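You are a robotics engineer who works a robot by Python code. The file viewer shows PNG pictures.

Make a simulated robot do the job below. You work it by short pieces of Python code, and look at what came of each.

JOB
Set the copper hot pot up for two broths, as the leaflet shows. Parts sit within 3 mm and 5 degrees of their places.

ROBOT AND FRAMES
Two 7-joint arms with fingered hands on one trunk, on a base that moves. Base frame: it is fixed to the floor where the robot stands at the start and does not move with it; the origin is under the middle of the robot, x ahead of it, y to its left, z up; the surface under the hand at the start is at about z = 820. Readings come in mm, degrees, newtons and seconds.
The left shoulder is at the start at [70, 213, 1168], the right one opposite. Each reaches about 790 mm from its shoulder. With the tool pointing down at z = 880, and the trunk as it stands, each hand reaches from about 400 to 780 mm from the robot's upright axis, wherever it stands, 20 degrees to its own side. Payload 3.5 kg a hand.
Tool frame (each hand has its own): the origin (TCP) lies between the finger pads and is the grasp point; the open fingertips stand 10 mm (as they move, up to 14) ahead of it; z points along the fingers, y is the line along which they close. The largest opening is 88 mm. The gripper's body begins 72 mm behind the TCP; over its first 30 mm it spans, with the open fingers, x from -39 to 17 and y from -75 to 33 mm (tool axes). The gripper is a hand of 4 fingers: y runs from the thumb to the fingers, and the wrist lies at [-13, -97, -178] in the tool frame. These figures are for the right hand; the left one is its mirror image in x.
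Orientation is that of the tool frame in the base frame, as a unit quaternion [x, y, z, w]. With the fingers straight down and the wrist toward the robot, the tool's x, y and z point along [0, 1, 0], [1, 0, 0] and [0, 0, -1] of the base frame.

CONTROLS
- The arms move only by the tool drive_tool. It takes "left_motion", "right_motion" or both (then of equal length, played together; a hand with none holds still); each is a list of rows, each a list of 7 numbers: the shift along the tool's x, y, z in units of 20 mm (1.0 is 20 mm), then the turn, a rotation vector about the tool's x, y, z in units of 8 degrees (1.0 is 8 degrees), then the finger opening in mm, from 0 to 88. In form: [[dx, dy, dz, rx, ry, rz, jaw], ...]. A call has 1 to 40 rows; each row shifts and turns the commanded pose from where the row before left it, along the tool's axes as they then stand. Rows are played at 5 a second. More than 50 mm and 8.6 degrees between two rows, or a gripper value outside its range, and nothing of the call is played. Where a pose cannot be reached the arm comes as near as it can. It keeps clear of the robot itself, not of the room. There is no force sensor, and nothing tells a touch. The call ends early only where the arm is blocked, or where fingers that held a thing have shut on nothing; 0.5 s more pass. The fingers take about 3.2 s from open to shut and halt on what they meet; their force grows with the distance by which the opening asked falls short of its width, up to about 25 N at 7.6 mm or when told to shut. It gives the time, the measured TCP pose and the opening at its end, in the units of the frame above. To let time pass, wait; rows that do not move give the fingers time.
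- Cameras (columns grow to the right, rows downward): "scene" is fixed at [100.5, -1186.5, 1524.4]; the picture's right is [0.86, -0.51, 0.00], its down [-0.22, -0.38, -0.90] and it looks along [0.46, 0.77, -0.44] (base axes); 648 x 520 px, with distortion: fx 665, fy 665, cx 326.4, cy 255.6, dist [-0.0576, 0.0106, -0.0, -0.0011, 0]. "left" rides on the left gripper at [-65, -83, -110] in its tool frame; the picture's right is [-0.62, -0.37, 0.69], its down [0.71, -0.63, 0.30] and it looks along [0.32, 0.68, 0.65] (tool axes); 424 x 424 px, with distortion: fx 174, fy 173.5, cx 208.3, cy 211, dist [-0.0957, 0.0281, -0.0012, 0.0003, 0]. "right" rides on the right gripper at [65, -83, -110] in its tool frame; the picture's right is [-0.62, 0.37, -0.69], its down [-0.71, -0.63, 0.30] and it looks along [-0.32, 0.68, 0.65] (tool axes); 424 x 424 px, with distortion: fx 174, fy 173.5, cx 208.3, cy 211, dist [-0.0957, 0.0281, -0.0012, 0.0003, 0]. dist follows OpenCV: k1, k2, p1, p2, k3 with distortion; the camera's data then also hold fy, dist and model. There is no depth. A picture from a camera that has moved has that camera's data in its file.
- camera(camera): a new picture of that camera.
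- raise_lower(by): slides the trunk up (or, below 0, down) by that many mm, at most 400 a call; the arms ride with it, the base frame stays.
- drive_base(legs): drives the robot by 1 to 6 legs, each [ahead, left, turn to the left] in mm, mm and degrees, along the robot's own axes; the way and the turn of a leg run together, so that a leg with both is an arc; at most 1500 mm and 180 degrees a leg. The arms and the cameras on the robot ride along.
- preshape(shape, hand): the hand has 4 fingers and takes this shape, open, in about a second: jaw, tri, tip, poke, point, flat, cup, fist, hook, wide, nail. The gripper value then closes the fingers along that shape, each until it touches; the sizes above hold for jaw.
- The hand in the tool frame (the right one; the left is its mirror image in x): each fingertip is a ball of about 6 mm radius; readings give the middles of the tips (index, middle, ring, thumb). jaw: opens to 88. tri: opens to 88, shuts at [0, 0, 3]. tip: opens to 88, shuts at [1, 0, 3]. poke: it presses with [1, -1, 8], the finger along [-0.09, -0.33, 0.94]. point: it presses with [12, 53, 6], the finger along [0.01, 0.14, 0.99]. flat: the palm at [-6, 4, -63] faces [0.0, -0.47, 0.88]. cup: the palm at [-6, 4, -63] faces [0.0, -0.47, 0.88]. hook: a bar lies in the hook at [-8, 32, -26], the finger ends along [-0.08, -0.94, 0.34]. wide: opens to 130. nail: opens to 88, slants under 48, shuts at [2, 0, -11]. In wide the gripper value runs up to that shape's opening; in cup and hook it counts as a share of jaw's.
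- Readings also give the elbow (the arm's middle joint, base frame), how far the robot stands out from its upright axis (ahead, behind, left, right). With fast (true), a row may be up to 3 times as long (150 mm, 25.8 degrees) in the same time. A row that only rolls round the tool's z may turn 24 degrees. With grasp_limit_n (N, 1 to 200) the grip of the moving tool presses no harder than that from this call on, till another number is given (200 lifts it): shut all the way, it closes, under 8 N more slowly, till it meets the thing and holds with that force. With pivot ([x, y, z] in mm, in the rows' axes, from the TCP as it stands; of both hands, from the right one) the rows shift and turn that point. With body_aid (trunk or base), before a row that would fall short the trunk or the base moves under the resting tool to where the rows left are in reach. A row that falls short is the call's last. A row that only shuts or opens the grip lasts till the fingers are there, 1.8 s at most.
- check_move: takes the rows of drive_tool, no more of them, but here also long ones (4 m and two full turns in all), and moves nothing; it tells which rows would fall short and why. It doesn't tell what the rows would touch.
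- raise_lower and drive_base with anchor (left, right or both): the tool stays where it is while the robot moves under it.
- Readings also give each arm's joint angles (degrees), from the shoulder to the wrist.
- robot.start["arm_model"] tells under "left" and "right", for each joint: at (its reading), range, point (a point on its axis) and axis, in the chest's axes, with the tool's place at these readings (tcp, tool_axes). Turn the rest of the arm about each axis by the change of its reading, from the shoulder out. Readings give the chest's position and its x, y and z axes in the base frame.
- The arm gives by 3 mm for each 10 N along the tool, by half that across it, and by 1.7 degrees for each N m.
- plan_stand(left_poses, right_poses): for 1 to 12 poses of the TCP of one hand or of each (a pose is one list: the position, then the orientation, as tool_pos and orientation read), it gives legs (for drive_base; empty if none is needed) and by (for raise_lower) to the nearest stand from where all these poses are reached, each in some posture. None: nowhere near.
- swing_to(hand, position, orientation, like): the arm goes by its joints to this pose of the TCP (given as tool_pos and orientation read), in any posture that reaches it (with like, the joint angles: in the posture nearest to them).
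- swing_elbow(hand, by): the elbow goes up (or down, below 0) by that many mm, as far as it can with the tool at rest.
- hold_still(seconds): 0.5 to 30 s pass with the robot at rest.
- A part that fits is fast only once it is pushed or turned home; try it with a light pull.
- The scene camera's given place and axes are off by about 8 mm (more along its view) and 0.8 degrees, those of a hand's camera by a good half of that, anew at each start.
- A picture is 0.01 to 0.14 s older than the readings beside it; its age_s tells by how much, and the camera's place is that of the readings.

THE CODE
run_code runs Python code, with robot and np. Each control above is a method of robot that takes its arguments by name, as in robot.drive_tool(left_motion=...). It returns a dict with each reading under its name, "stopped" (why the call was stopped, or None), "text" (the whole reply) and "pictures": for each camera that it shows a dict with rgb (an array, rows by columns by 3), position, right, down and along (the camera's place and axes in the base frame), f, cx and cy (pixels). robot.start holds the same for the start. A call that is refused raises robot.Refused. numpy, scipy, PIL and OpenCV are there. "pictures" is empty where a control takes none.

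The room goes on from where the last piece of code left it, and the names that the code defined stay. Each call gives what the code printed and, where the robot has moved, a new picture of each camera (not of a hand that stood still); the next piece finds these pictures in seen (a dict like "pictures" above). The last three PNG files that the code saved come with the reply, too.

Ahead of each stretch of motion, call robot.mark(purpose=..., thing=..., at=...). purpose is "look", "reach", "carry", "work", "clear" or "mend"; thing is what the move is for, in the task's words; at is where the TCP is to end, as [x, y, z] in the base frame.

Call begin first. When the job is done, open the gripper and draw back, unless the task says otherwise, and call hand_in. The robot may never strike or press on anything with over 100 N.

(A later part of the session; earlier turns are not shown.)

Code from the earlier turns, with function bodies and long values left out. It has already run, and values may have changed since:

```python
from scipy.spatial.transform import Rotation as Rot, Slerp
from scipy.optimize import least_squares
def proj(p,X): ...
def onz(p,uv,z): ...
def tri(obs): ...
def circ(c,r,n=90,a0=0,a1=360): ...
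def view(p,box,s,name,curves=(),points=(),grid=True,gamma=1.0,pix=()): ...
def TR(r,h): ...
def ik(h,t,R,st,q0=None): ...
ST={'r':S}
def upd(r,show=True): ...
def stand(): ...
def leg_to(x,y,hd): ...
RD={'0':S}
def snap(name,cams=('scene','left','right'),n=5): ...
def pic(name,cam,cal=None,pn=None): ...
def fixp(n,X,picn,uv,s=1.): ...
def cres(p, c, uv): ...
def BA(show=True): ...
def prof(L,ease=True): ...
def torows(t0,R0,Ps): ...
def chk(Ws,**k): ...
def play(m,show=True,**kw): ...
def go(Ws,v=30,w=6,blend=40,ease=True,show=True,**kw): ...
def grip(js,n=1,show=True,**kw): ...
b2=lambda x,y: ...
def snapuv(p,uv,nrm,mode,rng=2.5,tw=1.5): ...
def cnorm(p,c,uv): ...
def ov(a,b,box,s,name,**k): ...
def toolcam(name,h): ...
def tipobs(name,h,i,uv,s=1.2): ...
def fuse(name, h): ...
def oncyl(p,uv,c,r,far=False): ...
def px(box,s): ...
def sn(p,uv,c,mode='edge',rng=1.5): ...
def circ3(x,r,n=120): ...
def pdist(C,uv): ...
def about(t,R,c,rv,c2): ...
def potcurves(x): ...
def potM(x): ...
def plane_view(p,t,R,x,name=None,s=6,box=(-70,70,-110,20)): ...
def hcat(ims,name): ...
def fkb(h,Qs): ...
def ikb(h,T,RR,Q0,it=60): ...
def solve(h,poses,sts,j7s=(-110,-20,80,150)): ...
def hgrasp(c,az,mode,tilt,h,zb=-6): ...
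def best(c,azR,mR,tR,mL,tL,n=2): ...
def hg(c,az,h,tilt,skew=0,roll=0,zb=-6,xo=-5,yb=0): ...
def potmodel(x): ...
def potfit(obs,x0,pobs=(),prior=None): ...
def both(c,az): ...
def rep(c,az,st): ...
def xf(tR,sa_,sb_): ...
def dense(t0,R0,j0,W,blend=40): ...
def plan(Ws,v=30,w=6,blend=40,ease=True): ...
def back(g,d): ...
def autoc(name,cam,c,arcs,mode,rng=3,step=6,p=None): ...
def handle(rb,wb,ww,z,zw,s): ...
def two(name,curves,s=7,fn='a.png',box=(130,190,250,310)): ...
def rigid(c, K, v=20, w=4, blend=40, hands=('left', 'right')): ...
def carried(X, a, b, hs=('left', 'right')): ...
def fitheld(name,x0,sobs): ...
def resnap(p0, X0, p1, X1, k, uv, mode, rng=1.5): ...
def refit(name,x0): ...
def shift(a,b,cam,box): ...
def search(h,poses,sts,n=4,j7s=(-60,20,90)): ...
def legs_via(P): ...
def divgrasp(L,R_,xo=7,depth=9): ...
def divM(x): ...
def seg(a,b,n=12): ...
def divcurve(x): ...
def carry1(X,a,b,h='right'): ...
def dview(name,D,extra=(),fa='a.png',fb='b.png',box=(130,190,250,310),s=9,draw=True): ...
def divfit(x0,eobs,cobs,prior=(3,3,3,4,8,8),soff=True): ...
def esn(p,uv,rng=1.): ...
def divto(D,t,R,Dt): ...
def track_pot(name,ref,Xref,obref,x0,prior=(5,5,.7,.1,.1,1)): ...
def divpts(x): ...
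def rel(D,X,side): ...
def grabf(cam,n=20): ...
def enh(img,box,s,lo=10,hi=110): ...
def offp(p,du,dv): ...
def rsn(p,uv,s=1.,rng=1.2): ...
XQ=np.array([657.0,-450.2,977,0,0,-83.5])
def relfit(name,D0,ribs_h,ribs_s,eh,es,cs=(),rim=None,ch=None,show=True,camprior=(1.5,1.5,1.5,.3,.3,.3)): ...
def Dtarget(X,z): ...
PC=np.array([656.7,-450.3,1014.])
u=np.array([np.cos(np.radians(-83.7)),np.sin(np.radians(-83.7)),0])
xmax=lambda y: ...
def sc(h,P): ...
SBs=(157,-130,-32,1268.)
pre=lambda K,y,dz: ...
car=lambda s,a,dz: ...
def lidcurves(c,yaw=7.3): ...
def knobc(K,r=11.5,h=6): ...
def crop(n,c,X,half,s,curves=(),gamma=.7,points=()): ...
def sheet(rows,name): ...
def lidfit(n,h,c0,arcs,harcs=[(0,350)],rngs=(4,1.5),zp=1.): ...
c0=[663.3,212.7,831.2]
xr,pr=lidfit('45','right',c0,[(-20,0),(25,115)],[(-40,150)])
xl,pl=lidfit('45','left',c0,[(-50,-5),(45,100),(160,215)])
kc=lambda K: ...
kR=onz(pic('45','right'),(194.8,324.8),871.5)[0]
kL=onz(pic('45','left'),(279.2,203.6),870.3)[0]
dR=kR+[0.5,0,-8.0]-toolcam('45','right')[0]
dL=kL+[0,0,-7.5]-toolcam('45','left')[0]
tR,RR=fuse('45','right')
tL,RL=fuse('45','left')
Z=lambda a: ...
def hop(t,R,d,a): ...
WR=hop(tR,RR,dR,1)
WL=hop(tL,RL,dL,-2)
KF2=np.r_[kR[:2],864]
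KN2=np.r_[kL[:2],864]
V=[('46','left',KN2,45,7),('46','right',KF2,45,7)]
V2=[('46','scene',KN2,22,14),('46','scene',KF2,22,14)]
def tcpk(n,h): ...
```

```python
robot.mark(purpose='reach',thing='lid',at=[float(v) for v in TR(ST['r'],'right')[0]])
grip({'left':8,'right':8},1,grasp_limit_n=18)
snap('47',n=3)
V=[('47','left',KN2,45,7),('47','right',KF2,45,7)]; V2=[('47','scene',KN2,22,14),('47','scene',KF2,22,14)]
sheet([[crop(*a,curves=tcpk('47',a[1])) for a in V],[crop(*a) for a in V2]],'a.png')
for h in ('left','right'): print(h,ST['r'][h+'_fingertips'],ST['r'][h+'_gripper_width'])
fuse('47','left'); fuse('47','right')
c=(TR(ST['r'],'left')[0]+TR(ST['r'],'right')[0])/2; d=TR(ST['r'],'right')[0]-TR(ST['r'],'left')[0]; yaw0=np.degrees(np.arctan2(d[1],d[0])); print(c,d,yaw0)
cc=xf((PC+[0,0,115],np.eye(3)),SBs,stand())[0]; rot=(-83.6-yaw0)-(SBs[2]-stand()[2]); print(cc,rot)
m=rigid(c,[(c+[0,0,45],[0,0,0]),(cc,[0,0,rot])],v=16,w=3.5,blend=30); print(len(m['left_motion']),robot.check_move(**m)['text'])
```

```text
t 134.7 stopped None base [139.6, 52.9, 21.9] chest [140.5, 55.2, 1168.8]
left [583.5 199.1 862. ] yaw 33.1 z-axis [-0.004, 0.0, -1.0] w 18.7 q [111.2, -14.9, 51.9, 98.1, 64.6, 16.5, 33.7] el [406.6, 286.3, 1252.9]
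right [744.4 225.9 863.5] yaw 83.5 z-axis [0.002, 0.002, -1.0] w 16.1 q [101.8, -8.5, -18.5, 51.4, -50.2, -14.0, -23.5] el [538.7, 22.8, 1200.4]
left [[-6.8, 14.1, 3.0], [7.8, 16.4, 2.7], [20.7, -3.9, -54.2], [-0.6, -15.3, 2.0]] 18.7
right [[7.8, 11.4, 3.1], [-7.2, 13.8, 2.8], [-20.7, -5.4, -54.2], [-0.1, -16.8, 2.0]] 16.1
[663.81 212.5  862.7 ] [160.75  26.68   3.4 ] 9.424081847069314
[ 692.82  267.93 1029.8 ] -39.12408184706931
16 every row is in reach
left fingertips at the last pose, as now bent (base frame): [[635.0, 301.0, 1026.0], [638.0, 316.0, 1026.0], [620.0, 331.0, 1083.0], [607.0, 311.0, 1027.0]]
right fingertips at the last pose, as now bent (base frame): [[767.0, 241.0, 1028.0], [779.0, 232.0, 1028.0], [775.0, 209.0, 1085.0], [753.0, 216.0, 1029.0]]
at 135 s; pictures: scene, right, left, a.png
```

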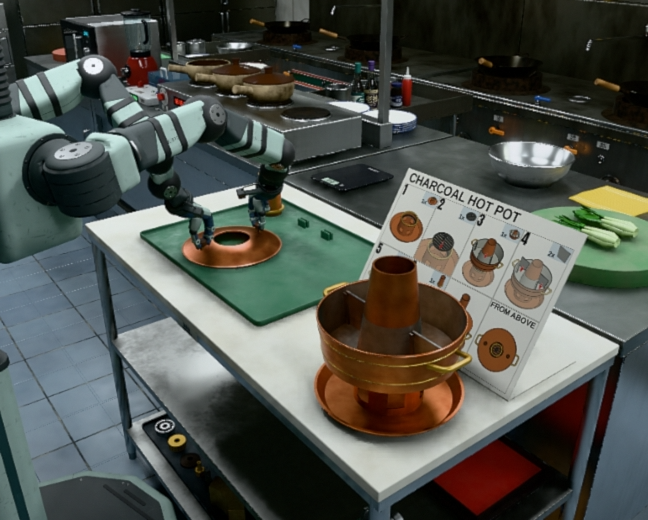

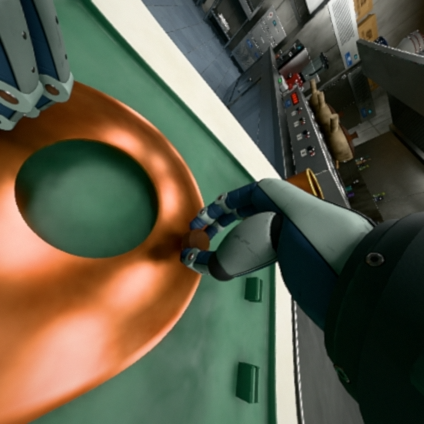

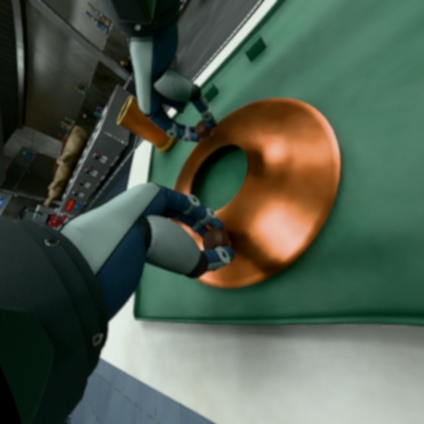

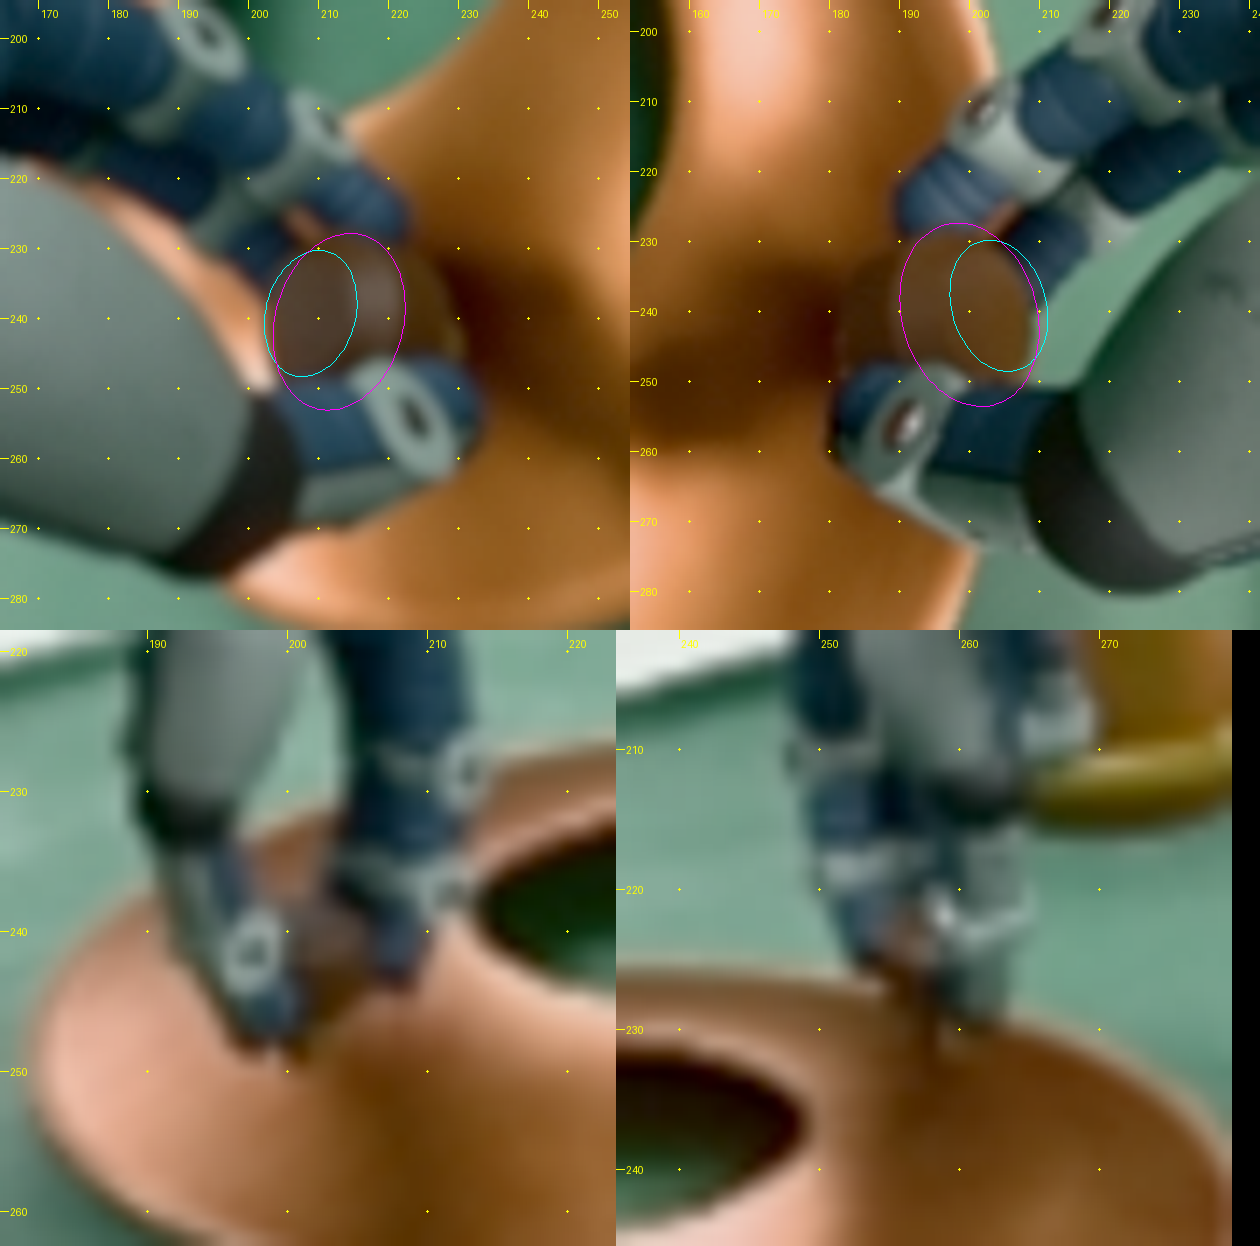

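```python
robot.mark(purpose='carry',thing='lid',at=[float(v) for v in PC+81*u])
play(rigid(c,[(c+[0,0,40],[0,0,0])],v=10,w=3.5))
snap('48',n=4)
for h in ('left','right'): print(h,ST['r'][h+'_fingertips'],ST['r'][h+'_gripper_width'])
c0=[664.5,213.2,871]
xr,pr=lidfit('48','right',c0,[(-85,-20),(25,110)],zp=5); xl,pl=lidfit('48','left',c0,[(-170,-5),(35,70)],[(-100,90)],zp=5)
view(pic('48','left'),(100,40,380,320),3.6,'a.png',gamma=.8,curves=lidcurves(xl),pix=pl)
view(pic('48','right'),(0,60,300,424),3,'b.png',gamma=.8,curves=lidcurves(xr),pix=pr)
view(pic('48','scene'),(160,165,300,280),7,'c.png',gamma=.8)
```

```text
t 136.3 stopped None base [139.6, 52.9, 21.9] chest [140.6, 55.5, 1168.7]
left [583.7 200.6 903. ] yaw 33.3 z-axis [-0.004, -0.003, -1.0] w 17.5 q [117.3, -12.5, 55.9, 101.4, 66.4, 12.2, 33.3] el [394.3, 293.5, 1284.8]
right [745.3 225.1 904. ] yaw 83.5 z-axis [0.0, 0.002, -1.0] w 14.4 q [107.6, -9.1, -18.7, 54.9, -52.3, -15.7, -22.2] el [536.5, 25.7, 1230.7]
left [[-7.2, 13.0, 3.2], [7.2, 17.1, 3.3], [20.2, -4.5, -55.2], [-0.1, -14.4, 1.7]] 17.5
right [[6.9, 13.2, 3.6], [-8.1, 14.9, 3.9], [-20.9, -4.2, -54.9], [0.1, -14.9, 2.3]] 14.4
right [663.11 212.23 872.05] rms 0.84
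left [665.4  212.71 868.29] rms 0.68
at 136 s; pictures: scene, right, left, a.png, b.png, c.png
```

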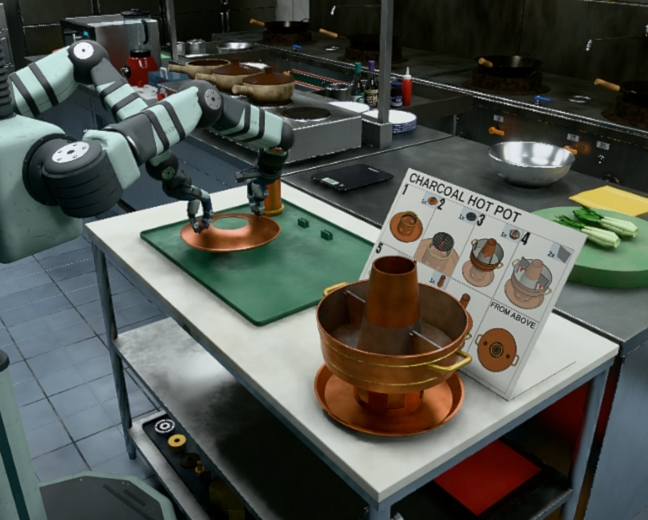

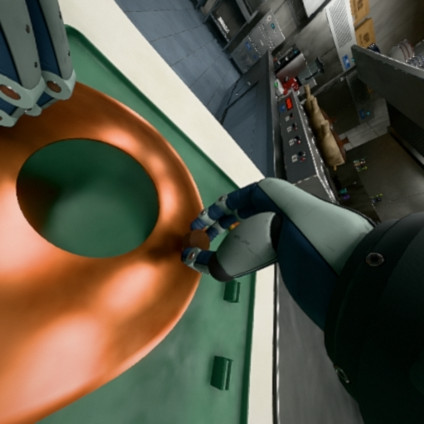

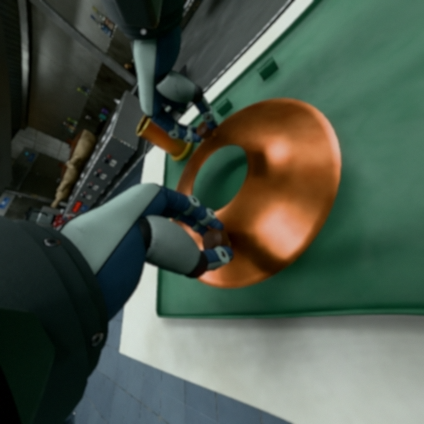

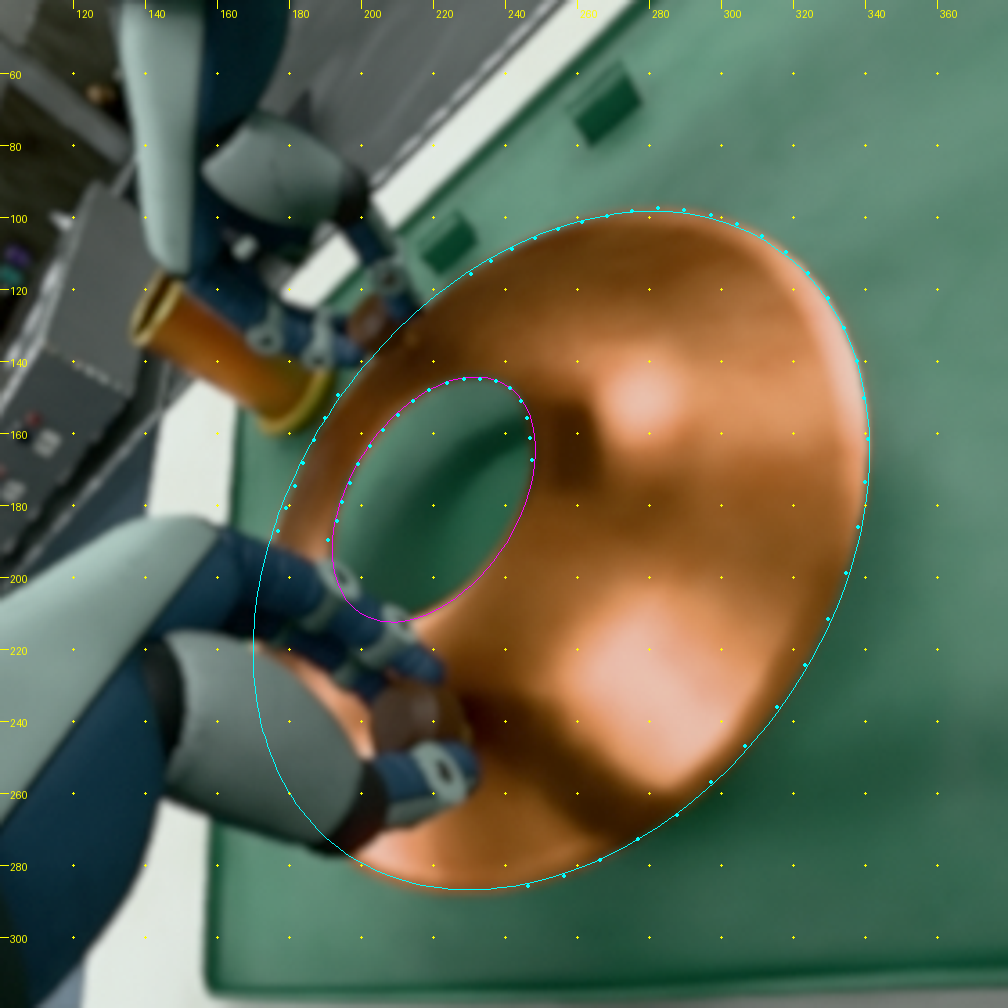

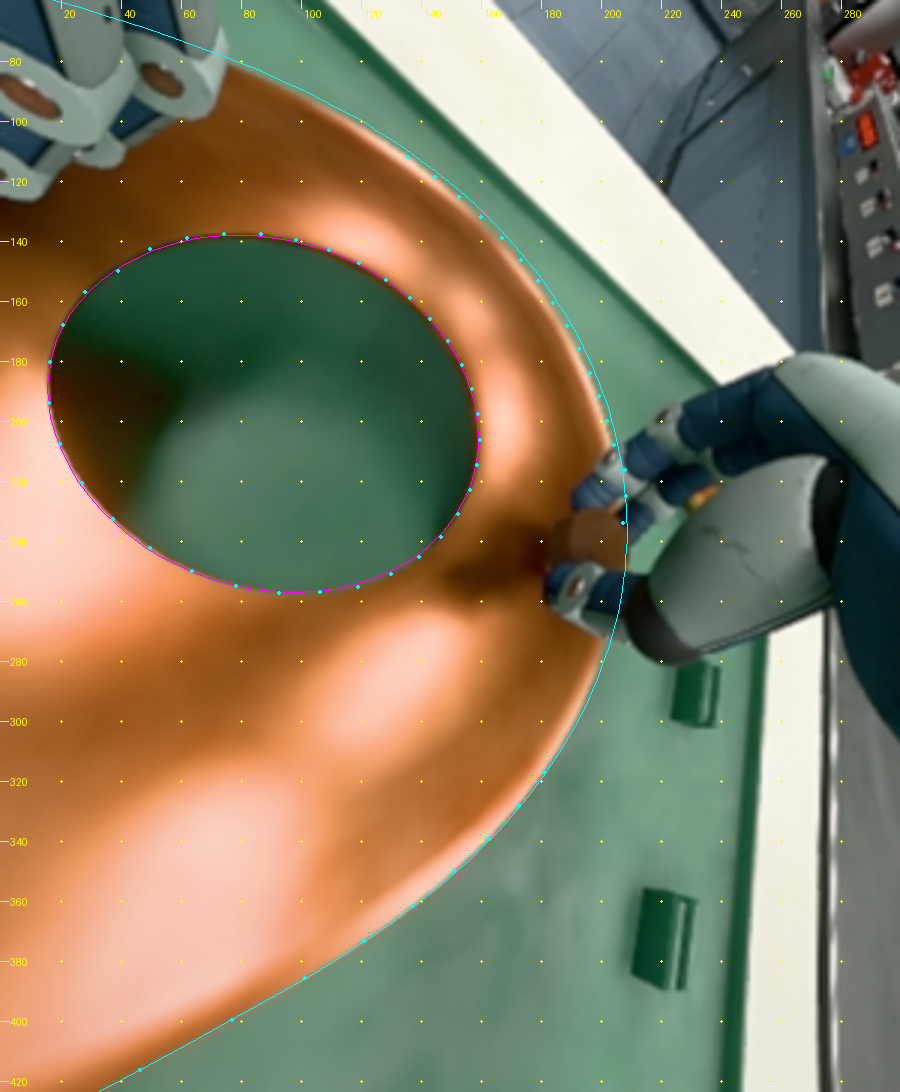

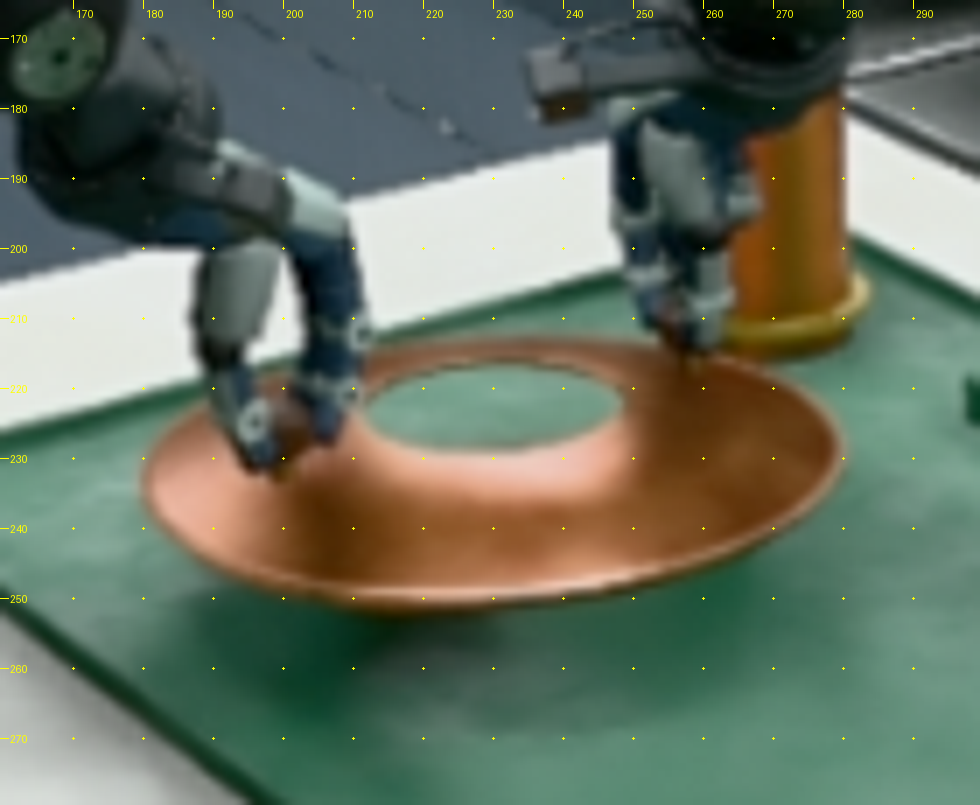

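```python
LG=dict(ro=121.2,rh=44.1,dh=19.)
def tM(x): return Rot.from_rotvec(np.radians([x[3],x[4],0])).as_matrix()
def tcirc(x,dz,r,n=181,a=0,b=360):
    th=np.radians(np.linspace(a,b,n)); return np.c_[r*np.cos(th),r*np.sin(th),np.full(n,dz)]@tM(x).T+np.array(x[:3])
def lidc(x): return [tcirc(x,0,LG['ro']),tcirc(x,LG['dh'],LG['rh'])]
def tsnap(p,x,dz,r,arcs,mode='edge',rng=2.,step=5):
    out=[]
    for a,b in arcs:
        n=max(2,int((b-a)/step)); uv=proj(p,tcirc(x,dz,r,n,a,b)); t=proj(p,tcirc(x,dz,r,n,a+.5,b+.5))-uv; t/=np.linalg.norm(t,axis=1)[:,None]; H,W=p['rgb'].shape[:2]
        ok=(uv[:,0]>4)&(uv[:,1]>4)&(uv[:,0]<W-5)&(uv[:,1]<H-5)
        if ok.any(): out.append(snapuv(p,uv[ok],np.c_[t[:,1],-t[:,0]][ok],mode,rng)[0])
    return np.concatenate(out) if out else np.zeros((0,2))
def lidfit2(p,x0,arcs,harcs,rngs=(5,3,1.5),show=True,prior=(9,9,9,5,5)):
    x=np.array(x0,float)
    for rg in rngs:
        a=tsnap(p,x,0,LG['ro'],arcs,rng=rg); b=tsnap(p,x,LG['dh'],LG['rh'],harcs,rng=rg,step=10)
        def f(x): C=lidc(x); return np.r_[pdist(proj(p,C[0]),a),pdist(proj(p,C[1]),b) if len(b) else [],(x-x0)/np.array(prior)]
        o=least_squares(f,x,loss='soft_l1',f_scale=.4); x=o.x
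    if show: print(p['cam'],x,'rms %.2f'%np.sqrt(np.mean(o.fun**2)))
    return x,np.r_[a,b]
ARC={'right':([(-85,-20),(25,115)],[(0,350)]),'left':([(-175,-5),(35,70)],[(-150,90)]),'scene':([(170,350)],[(0,350)])}
def arcs(h,rot): return [[(a+rot,b+rot) for a,b in A] for A in ARC[h]]
LX={}
for n,z in (('47',831),('48',871)):
    for h in ('right','left','scene'): LX[n,h]=lidfit2(pic(n,h),[664.5,213.2,z,0,0],*arcs(h,0),rngs=(5,3,1.5) if h!='scene' else (1.5,1))[0]
```

```text
right [663.21 213.09 833.34   0.16   0.7 ] rms 0.55
left [664.9  211.96 827.47  -0.13  -0.02] rms 0.34
scene [667.72 223.96 825.74   0.3    0.24] rms 0.40
right [662.95 211.74 872.78  -1.32   1.6 ] rms 0.52
left [664.27 212.52 869.41  -1.22   0.83] rms 0.38
scene [672.93 236.63 859.26  -1.29   1.14] rms 0.54
at 136 s; pictures: none, as the robot has not moved
```

```python
tL,RL=fuse('48','left'); tR,RR=fuse('48','right'); c=(tL+tR)/2; print(tR-tL)
rot=(-83.6-8.5)-(SBs[2]-stand()[2]); cc=xf((PC+[0,0,118],np.eye(3)),SBs,stand())[0]
rv=np.degrees((Rot.from_euler('z',rot,degrees=True)*Rot.from_rotvec(np.radians([1.3,-.9,0]))).as_rotvec())
m=rigid(c,[(c+[0,5,25],rv*.1),(cc,rv)],v=16,w=3.5,blend=30)
play(m)
snap('49',n=4)
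for h in ('left','right'): print(h,ST['r'][h+'_fingertips'],ST['r'][h+'_gripper_width'])
for h in ('right','left'): LX['49',h]=lidfit2(pic('49',h),[cc[0],cc[1],cc[2]-32,0,0],*arcs(h,rot))[0]
print(legs_via([(146,-30,-5),SBs[:3]]),leg_to(*SBs[:3]))
```

```text
[160.93  24.43   0.71]
t 139.2 stopped None base [139.6, 52.9, 21.9] chest [141.2, 56.0, 1167.0]
left [ 621.4  309.9 1029.2] yaw -4.8 z-axis [0.019, 0.009, -1.0] w 17.4 q [131.6, 21.6, 51.3, 104.2, 38.0, -0.1, -32.5] el [295.0, 444.2, 1341.2]
right [ 763.4  229.8 1034.6] yaw 45.0 z-axis [0.027, 0.002, -1.0] w 14.3 q [134.3, -14.6, -5.9, 76.9, -21.6, -16.3, 1.8] el [461.5, 31.4, 1344.5]
left [[-7.2, 13.0, 3.2], [6.8, 15.9, 2.5], [20.2, -4.5, -55.2], [-0.1, -14.4, 1.7]] 17.4
right [[6.9, 11.5, 3.2], [-6.1, 14.1, 4.4], [-20.9, -4.2, -54.9], [0.5, -16.8, 1.8]] 14.3
right [ 693.45  270.64 1000.32    0.29   -1.66] rms 0.83
left [693.6  268.32 996.57  -0.2   -0.29] rms 0.54
[[-5.905409683707353, -83.70721332441383, -26.9], [42.554682327809836, -92.19268580118872, -27.0]] [34.697602529769405, -187.49605620716764, -53.9]
at 139 s; pictures: scene, right, left
```

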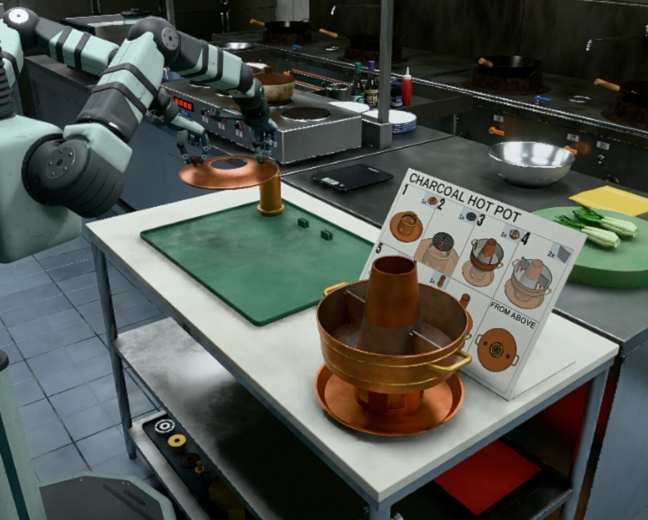

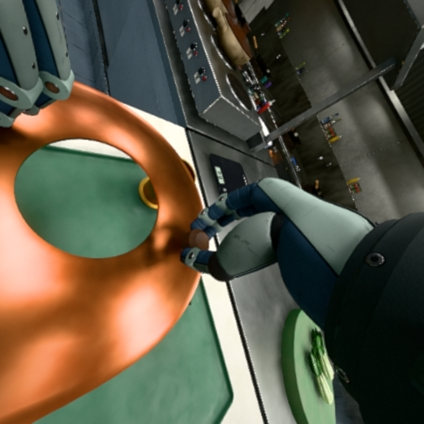

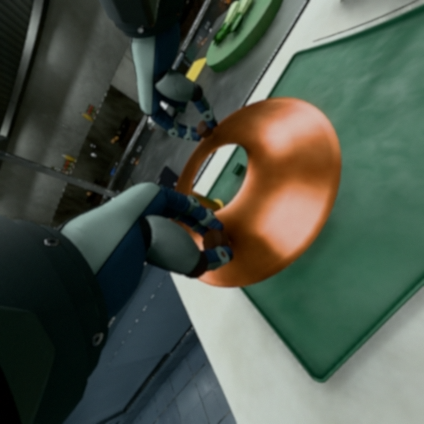

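```python
upd(robot.raise_lower(by=100))
zs=[TR(ST['r'],h)[0][2] for h in ('left','right')]
assert min(zs)>1122 and ST['r']['left_gripper_width']>12 and ST['r']['right_gripper_width']>11
upd(robot.drive_base(legs=legs_via([(143,-35,-5),SBs[:3]])))
snap('50',n=5)
tL,RL=fuse('50','left'); tR,RR=fuse('50','right'); c=(tL+tR)/2; d=tR-tL; print(c,d,np.degrees(np.arctan2(d[1],d[0])))
ROT=np.degrees(np.arctan2(d[1],d[0]))-8.5
for h,f in (('right','a.png'),('left','b.png')):
    LX['50',h],px_=lidfit2(pic('50',h),[c[0],c[1],c[2]-33,0,0],*arcs(h,ROT))
    view(pic('50',h),(0,0,424,424),2.5,f,gamma=.8,curves=lidc(LX['50',h])+potcurves(XQ)[:2],pix=px_)
view(pic('50','scene'),(290,170,500,380),5,'c.png',gamma=.8,curves=lidc(LX['50','left'])+potcurves(XQ)[:2])
```

```text
t 141.0 stopped None base [139.6, 52.9, 21.9] chest [141.9, 56.9, 1267.8]
left [ 622.7  309.3 1128.5] yaw -4.6 z-axis [0.02, 0.011, -1.0] w 16.9 q [131.0, 22.0, 52.4, 104.1, 39.0, 0.1, -32.9] el [298.6, 444.9, 1441.8]
right [ 764.1  228.9 1134.1] yaw 45.1 z-axis [0.028, -0.001, -1.0] w 14.4 q [134.4, -14.5, -5.7, 77.0, -21.4, -16.4, 1.6] el [462.5, 34.6, 1447.9]
t 144.8 stopped None base [150.7, -129.7, -31.9] chest [159.7, -134.3, 1267.2]
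left [ 646.2 -372.9 1129. ] yaw -58.9 z-axis [0.022, -0.013, -1.0] w 16.9 q [131.1, 22.2, 52.4, 104.3, 38.7, 0.3, -33.2] el [565.5, -29.3, 1439.8]
right [ 666.6 -533.9 1134.4] yaw -8.9 z-axis [0.019, -0.016, -1.0] w 13.3 q [134.4, -14.3, -5.6, 77.1, -21.7, -16.2, 1.5] el [328.9, -408.6, 1450.1]
[ 655.78 -453.66 1131.64] [  20.02 -160.73    5.42] -82.90047277073005
right [ 655.86 -453.7  1101.13    0.74   -0.09] rms 0.79
left [ 655.55 -455.27 1097.98   -0.84   -0.62] rms 0.67
at 145 s; pictures: scene, right, left, a.png, b.png, c.png
```

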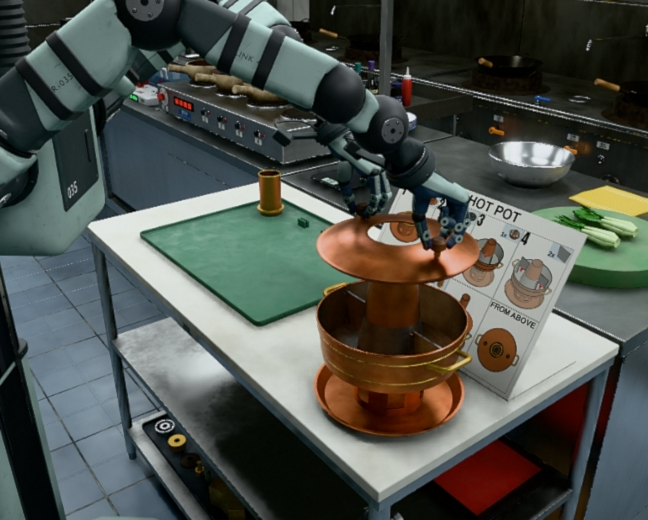

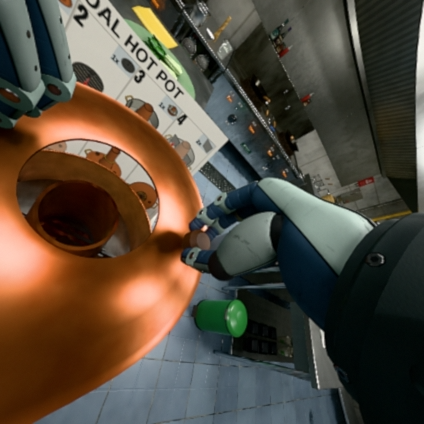

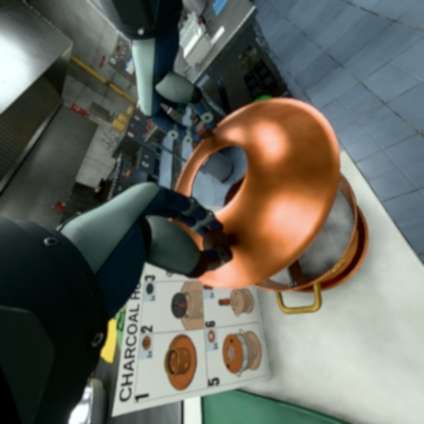

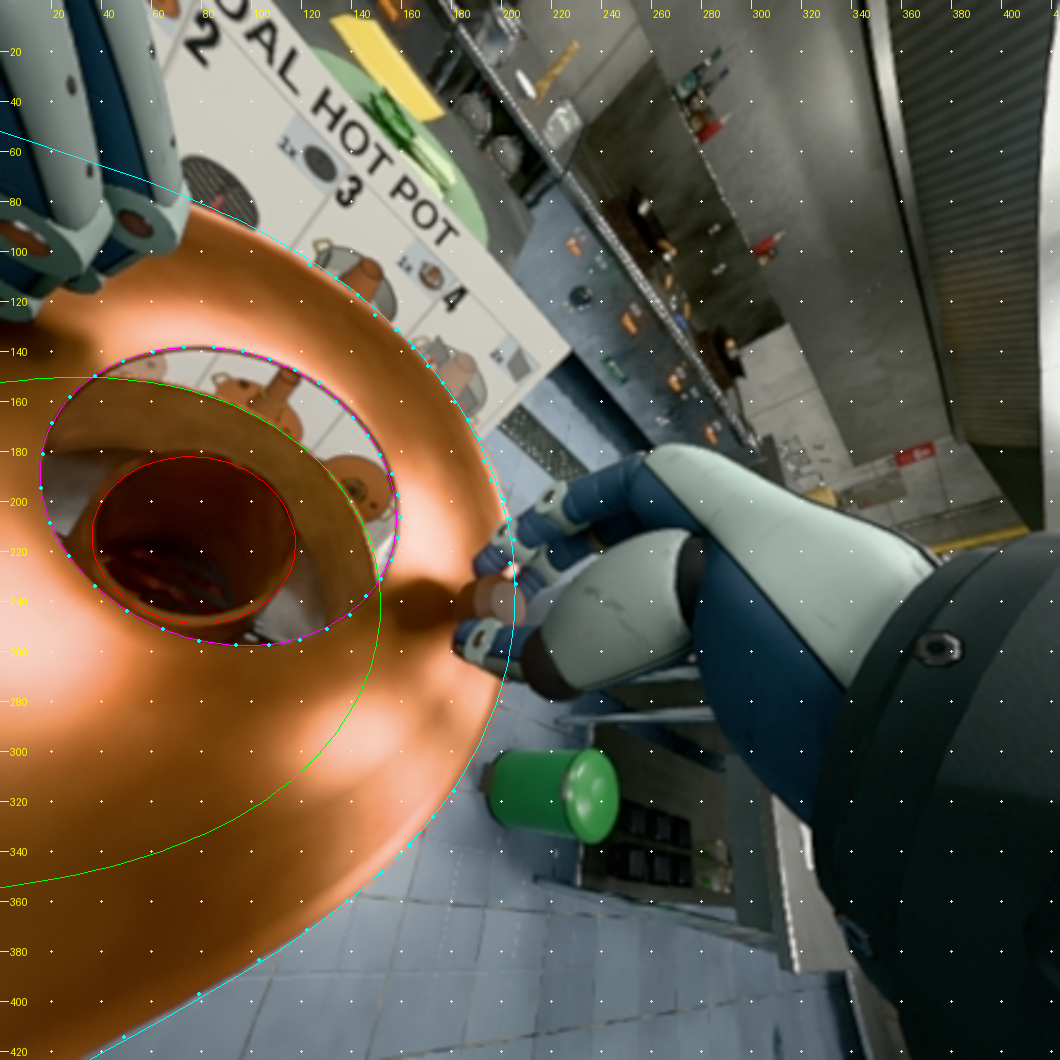

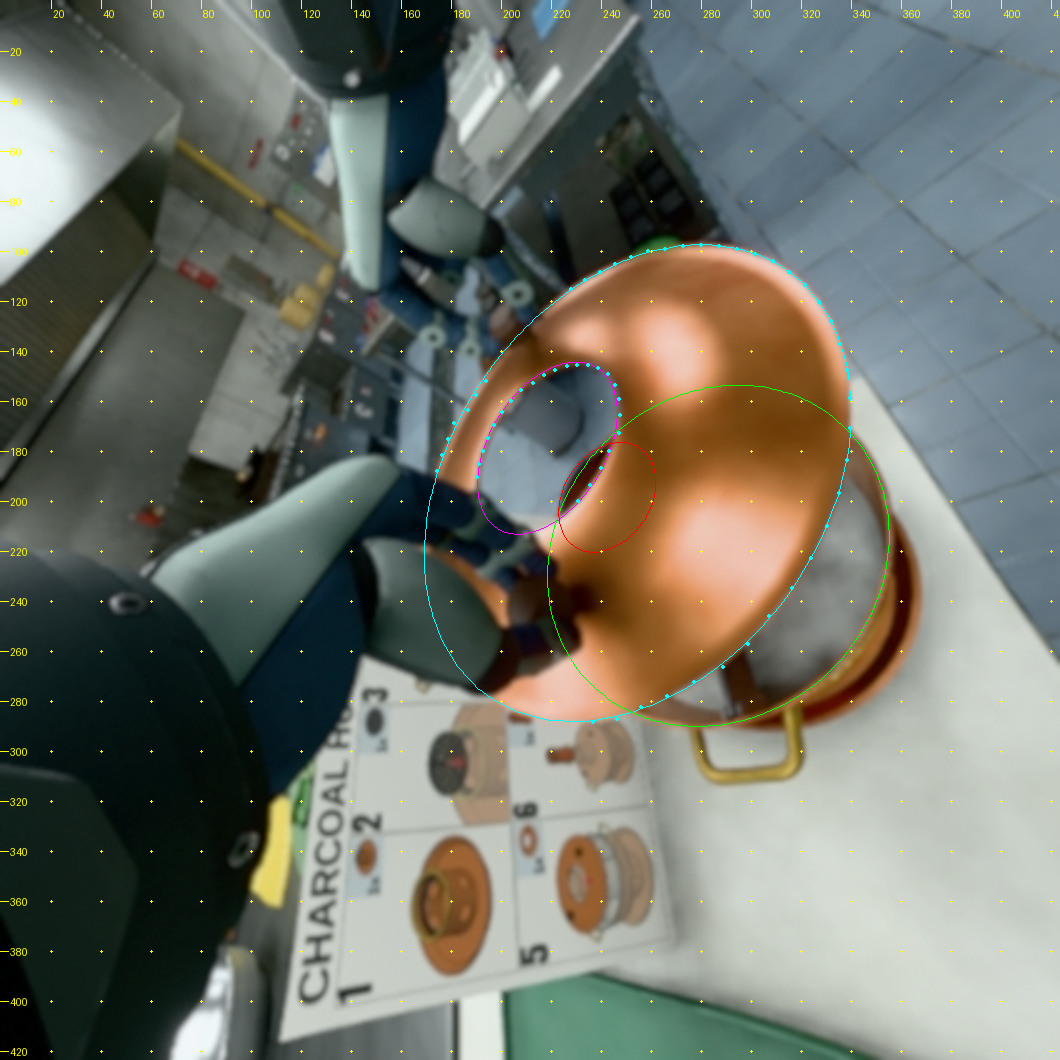

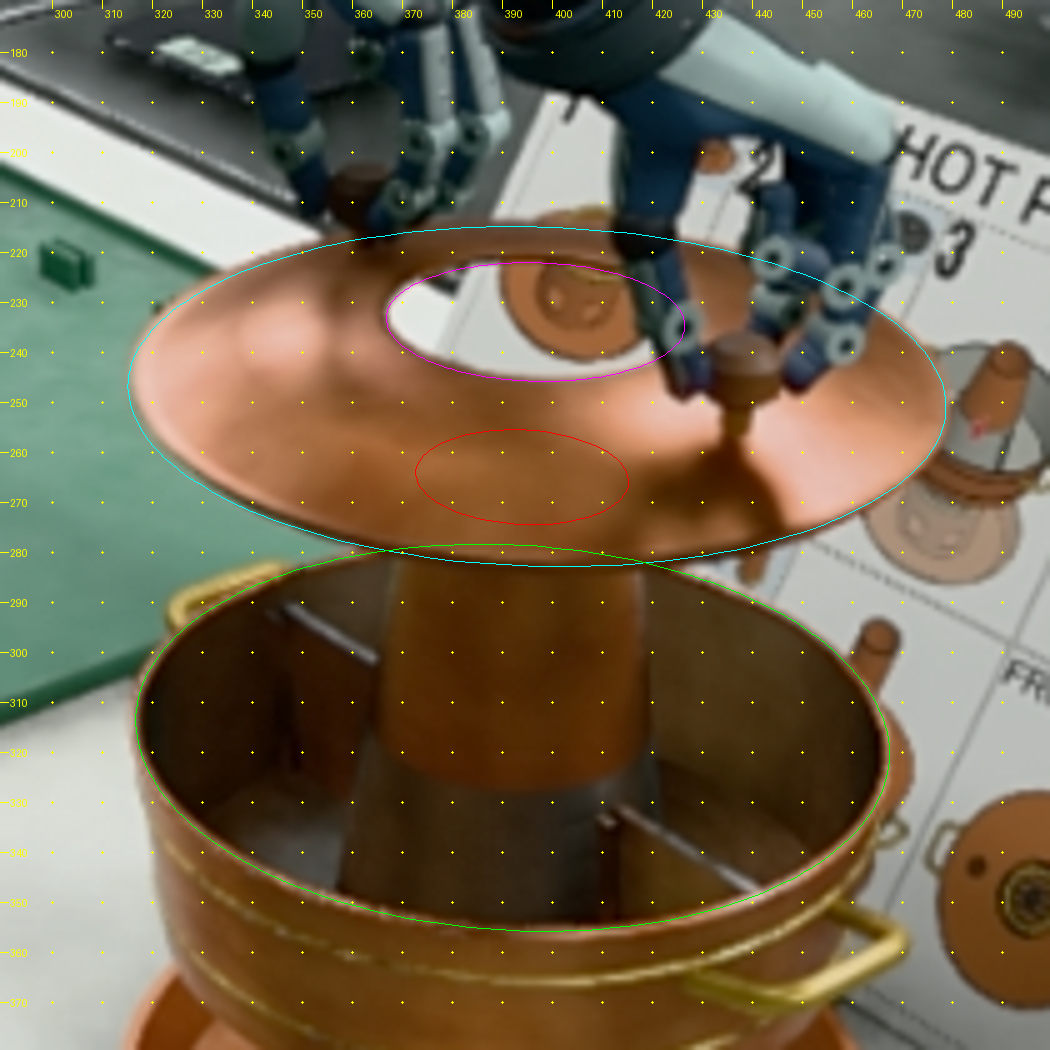

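```python
rch=lambda z:34.5+(1063-z)*0.12
cone=[circ([c[0],c[1],z+118],rch(z)) for z in (1063,1050,1035,1020)]
view(pic('50','right'),(0,0,240,270),4,'a.png',gamma=.8,curves=cone)
view(pic('50','left'),(100,100,280,280),5.5,'b.png',gamma=.6,curves=cone)
view(pic('50','scene'),(330,160,440,250),9,'c.png',gamma=.6,curves=cone)
```

```text
at 145 s; pictures: a.png, b.png, c.png
```

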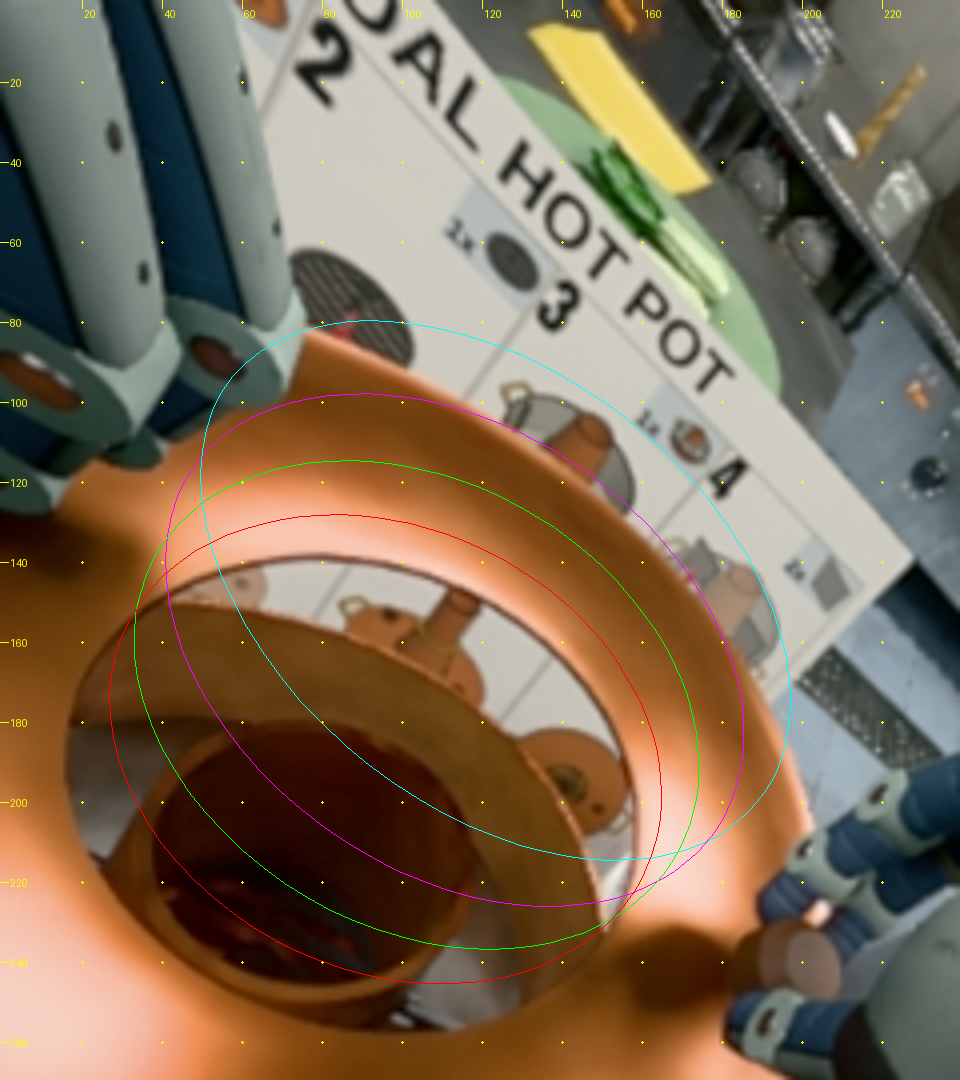

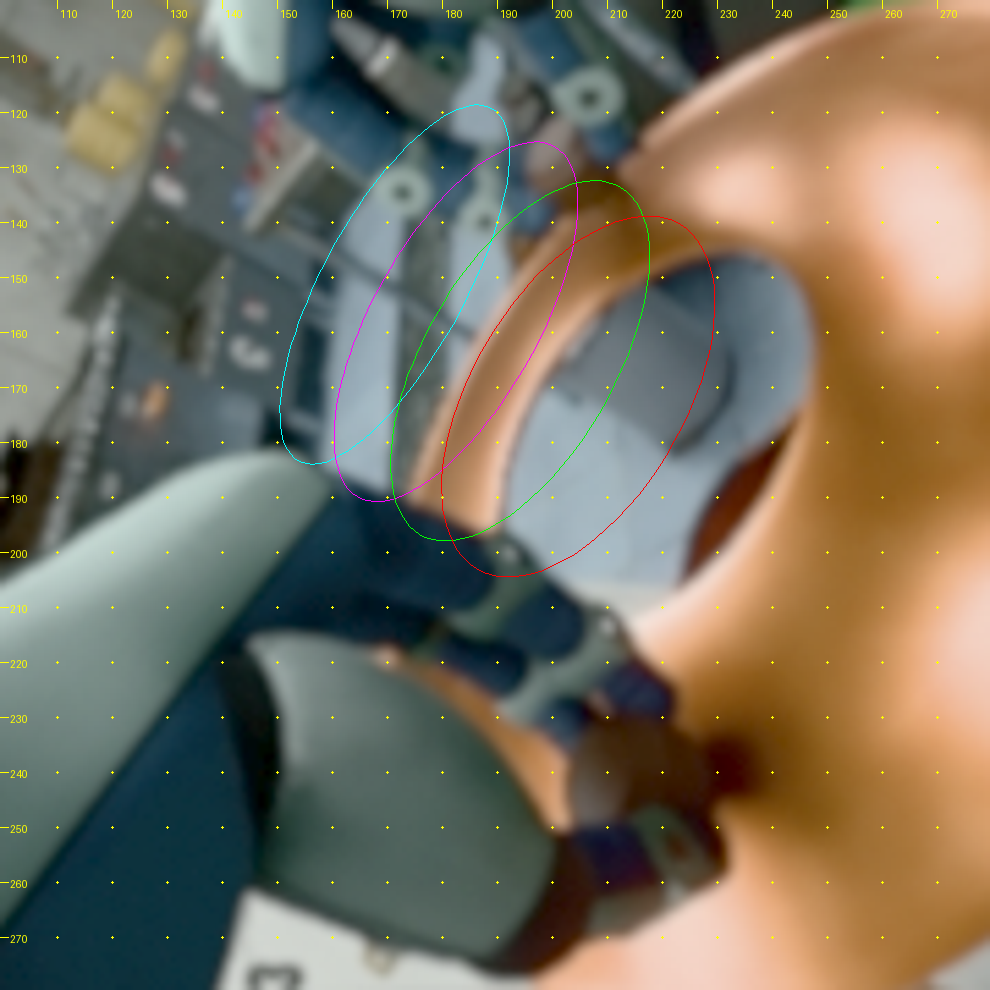

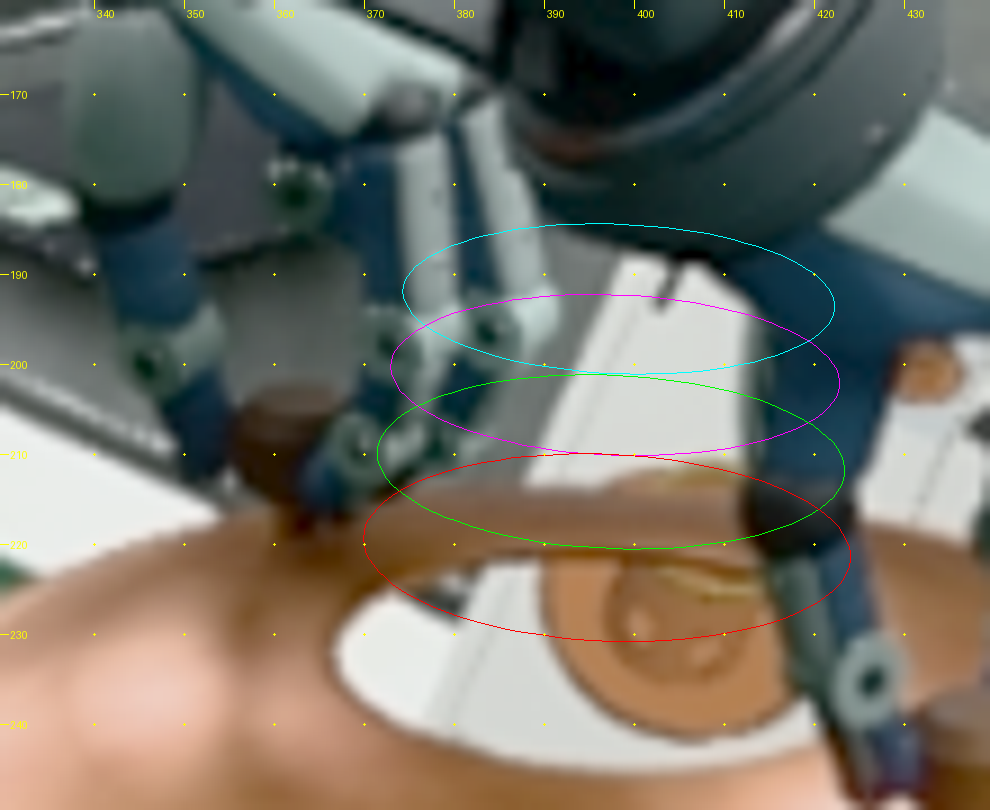

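```python
pr,ps,pl=pic('50','right'),pic('50','scene'),pic('50','left')
for nm,a,b in (('index PIP back',(38,97),(378,199)),('middle PIP back',(72,86),(389.3,194.5)),('index hole',(8,95),(372,197.5)),('middle hole',(53,88),(384,195.5)),('index upper dot',(28,33),(378.3,180.5)),('index lower dot',(35.3,67),(378.3,190))):
    X=tri([(pr,a),(ps,b)]); X=np.array(X[0] if isinstance(X,tuple) else X).ravel()[:3]
    print(nm,X,'r',np.linalg.norm(X[:2]-c[:2]).round(1),'z at end',(X[2]-118).round(),'chimney r',round(rch(X[2]-118),1),'tool',(X-tL)@RL)
```

```text
index PIP back [ 657.2 -404.8 1155.3] r 48.9 z at end 1037.0 chimney r 37.6 tool [ -6.16  33.49 -25.68]
middle PIP back [ 674.7 -406.8 1159. ] r 50.5 z at end 1041.0 chimney r 37.1 tool [  7.84  44.32 -28.95]
index hole [ 645.4 -403.9 1159.2] r 50.8 z at end 1041.0 chimney r 37.1 tool [-15.75  26.72 -29.85]
middle hole [ 665.5 -404.7 1158.1] r 49.9 z at end 1040.0 chimney r 37.2 tool [  1.03  37.75 -28.29]
index upper dot [ 653.8 -404.5 1184. ] r 49.2 z at end 1066.0 chimney r 34.1 tool [ -8.56  32.14 -54.45]
index lower dot [ 658.  -402.8 1168.9] r 50.9 z at end 1051.0 chimney r 36.0 tool [ -4.27  32.5  -39.28]
at 145 s; pictures: none, as the robot has not moved
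```

```python
tL,RL=fuse('50','left'); tR,RR=fuse('50','right'); c=(tL+tR)/2
m=rigid(c,[(c+[0.8,3.2,-25],[0.2,0.2,-.2]),(c+[0.8,3.2,-97],[0.2,0.2,-.2])],v=13,w=2,blend=10)
print(robot.check_move(**m)['text'][:30])
play(m)
snap('51',n=5)
tL,RL=fuse('51','left'); tR,RR=fuse('51','right'); c=(tL+tR)/2; d=tR-tL; print(c,d,np.degrees(np.arctan2(d[1],d[0])))
x0=[c[0],c[1],c[2]-32,0,0]
view(pic('51','right'),(0,60,260,424),3,'a.png',gamma=.8,curves=lidc(x0)+potcurves(XQ)[:2])
view(pic('51','left'),(130,70,380,350),4,'b.png',gamma=.8,curves=lidc(x0)+potcurves(XQ)[:2])
view(pic('51','scene'),(300,235,490,385),6,'c.png',gamma=.8,curves=lidc(x0)+potcurves(XQ)[:2])
```

```text
every row is in reach
left fin
t 147.9 stopped None base [150.7, -129.6, -31.9] chest [159.9, -133.9, 1267.5]
left [ 647.6 -369.6 1033.2] yaw -58.9 z-axis [0.02, -0.011, -1.0] w 16.6 q [119.7, 20.8, 47.0, 104.6, 31.0, 12.2, -36.1] el [587.6, -48.8, 1390.5]
right [ 667.5 -531.6 1037.8] yaw -8.9 z-axis [0.019, -0.013, -1.0] w 13.7 q [123.1, -11.8, 0.1, 77.2, -12.7, -6.8, -5.3] el [348.1, -434.5, 1400.4]
[ 656.88 -451.02 1035.08] [  19.98 -161.15    4.26] -82.93173091454811
at 148 s; pictures: scene, right, left, a.png, b.png, c.png
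```

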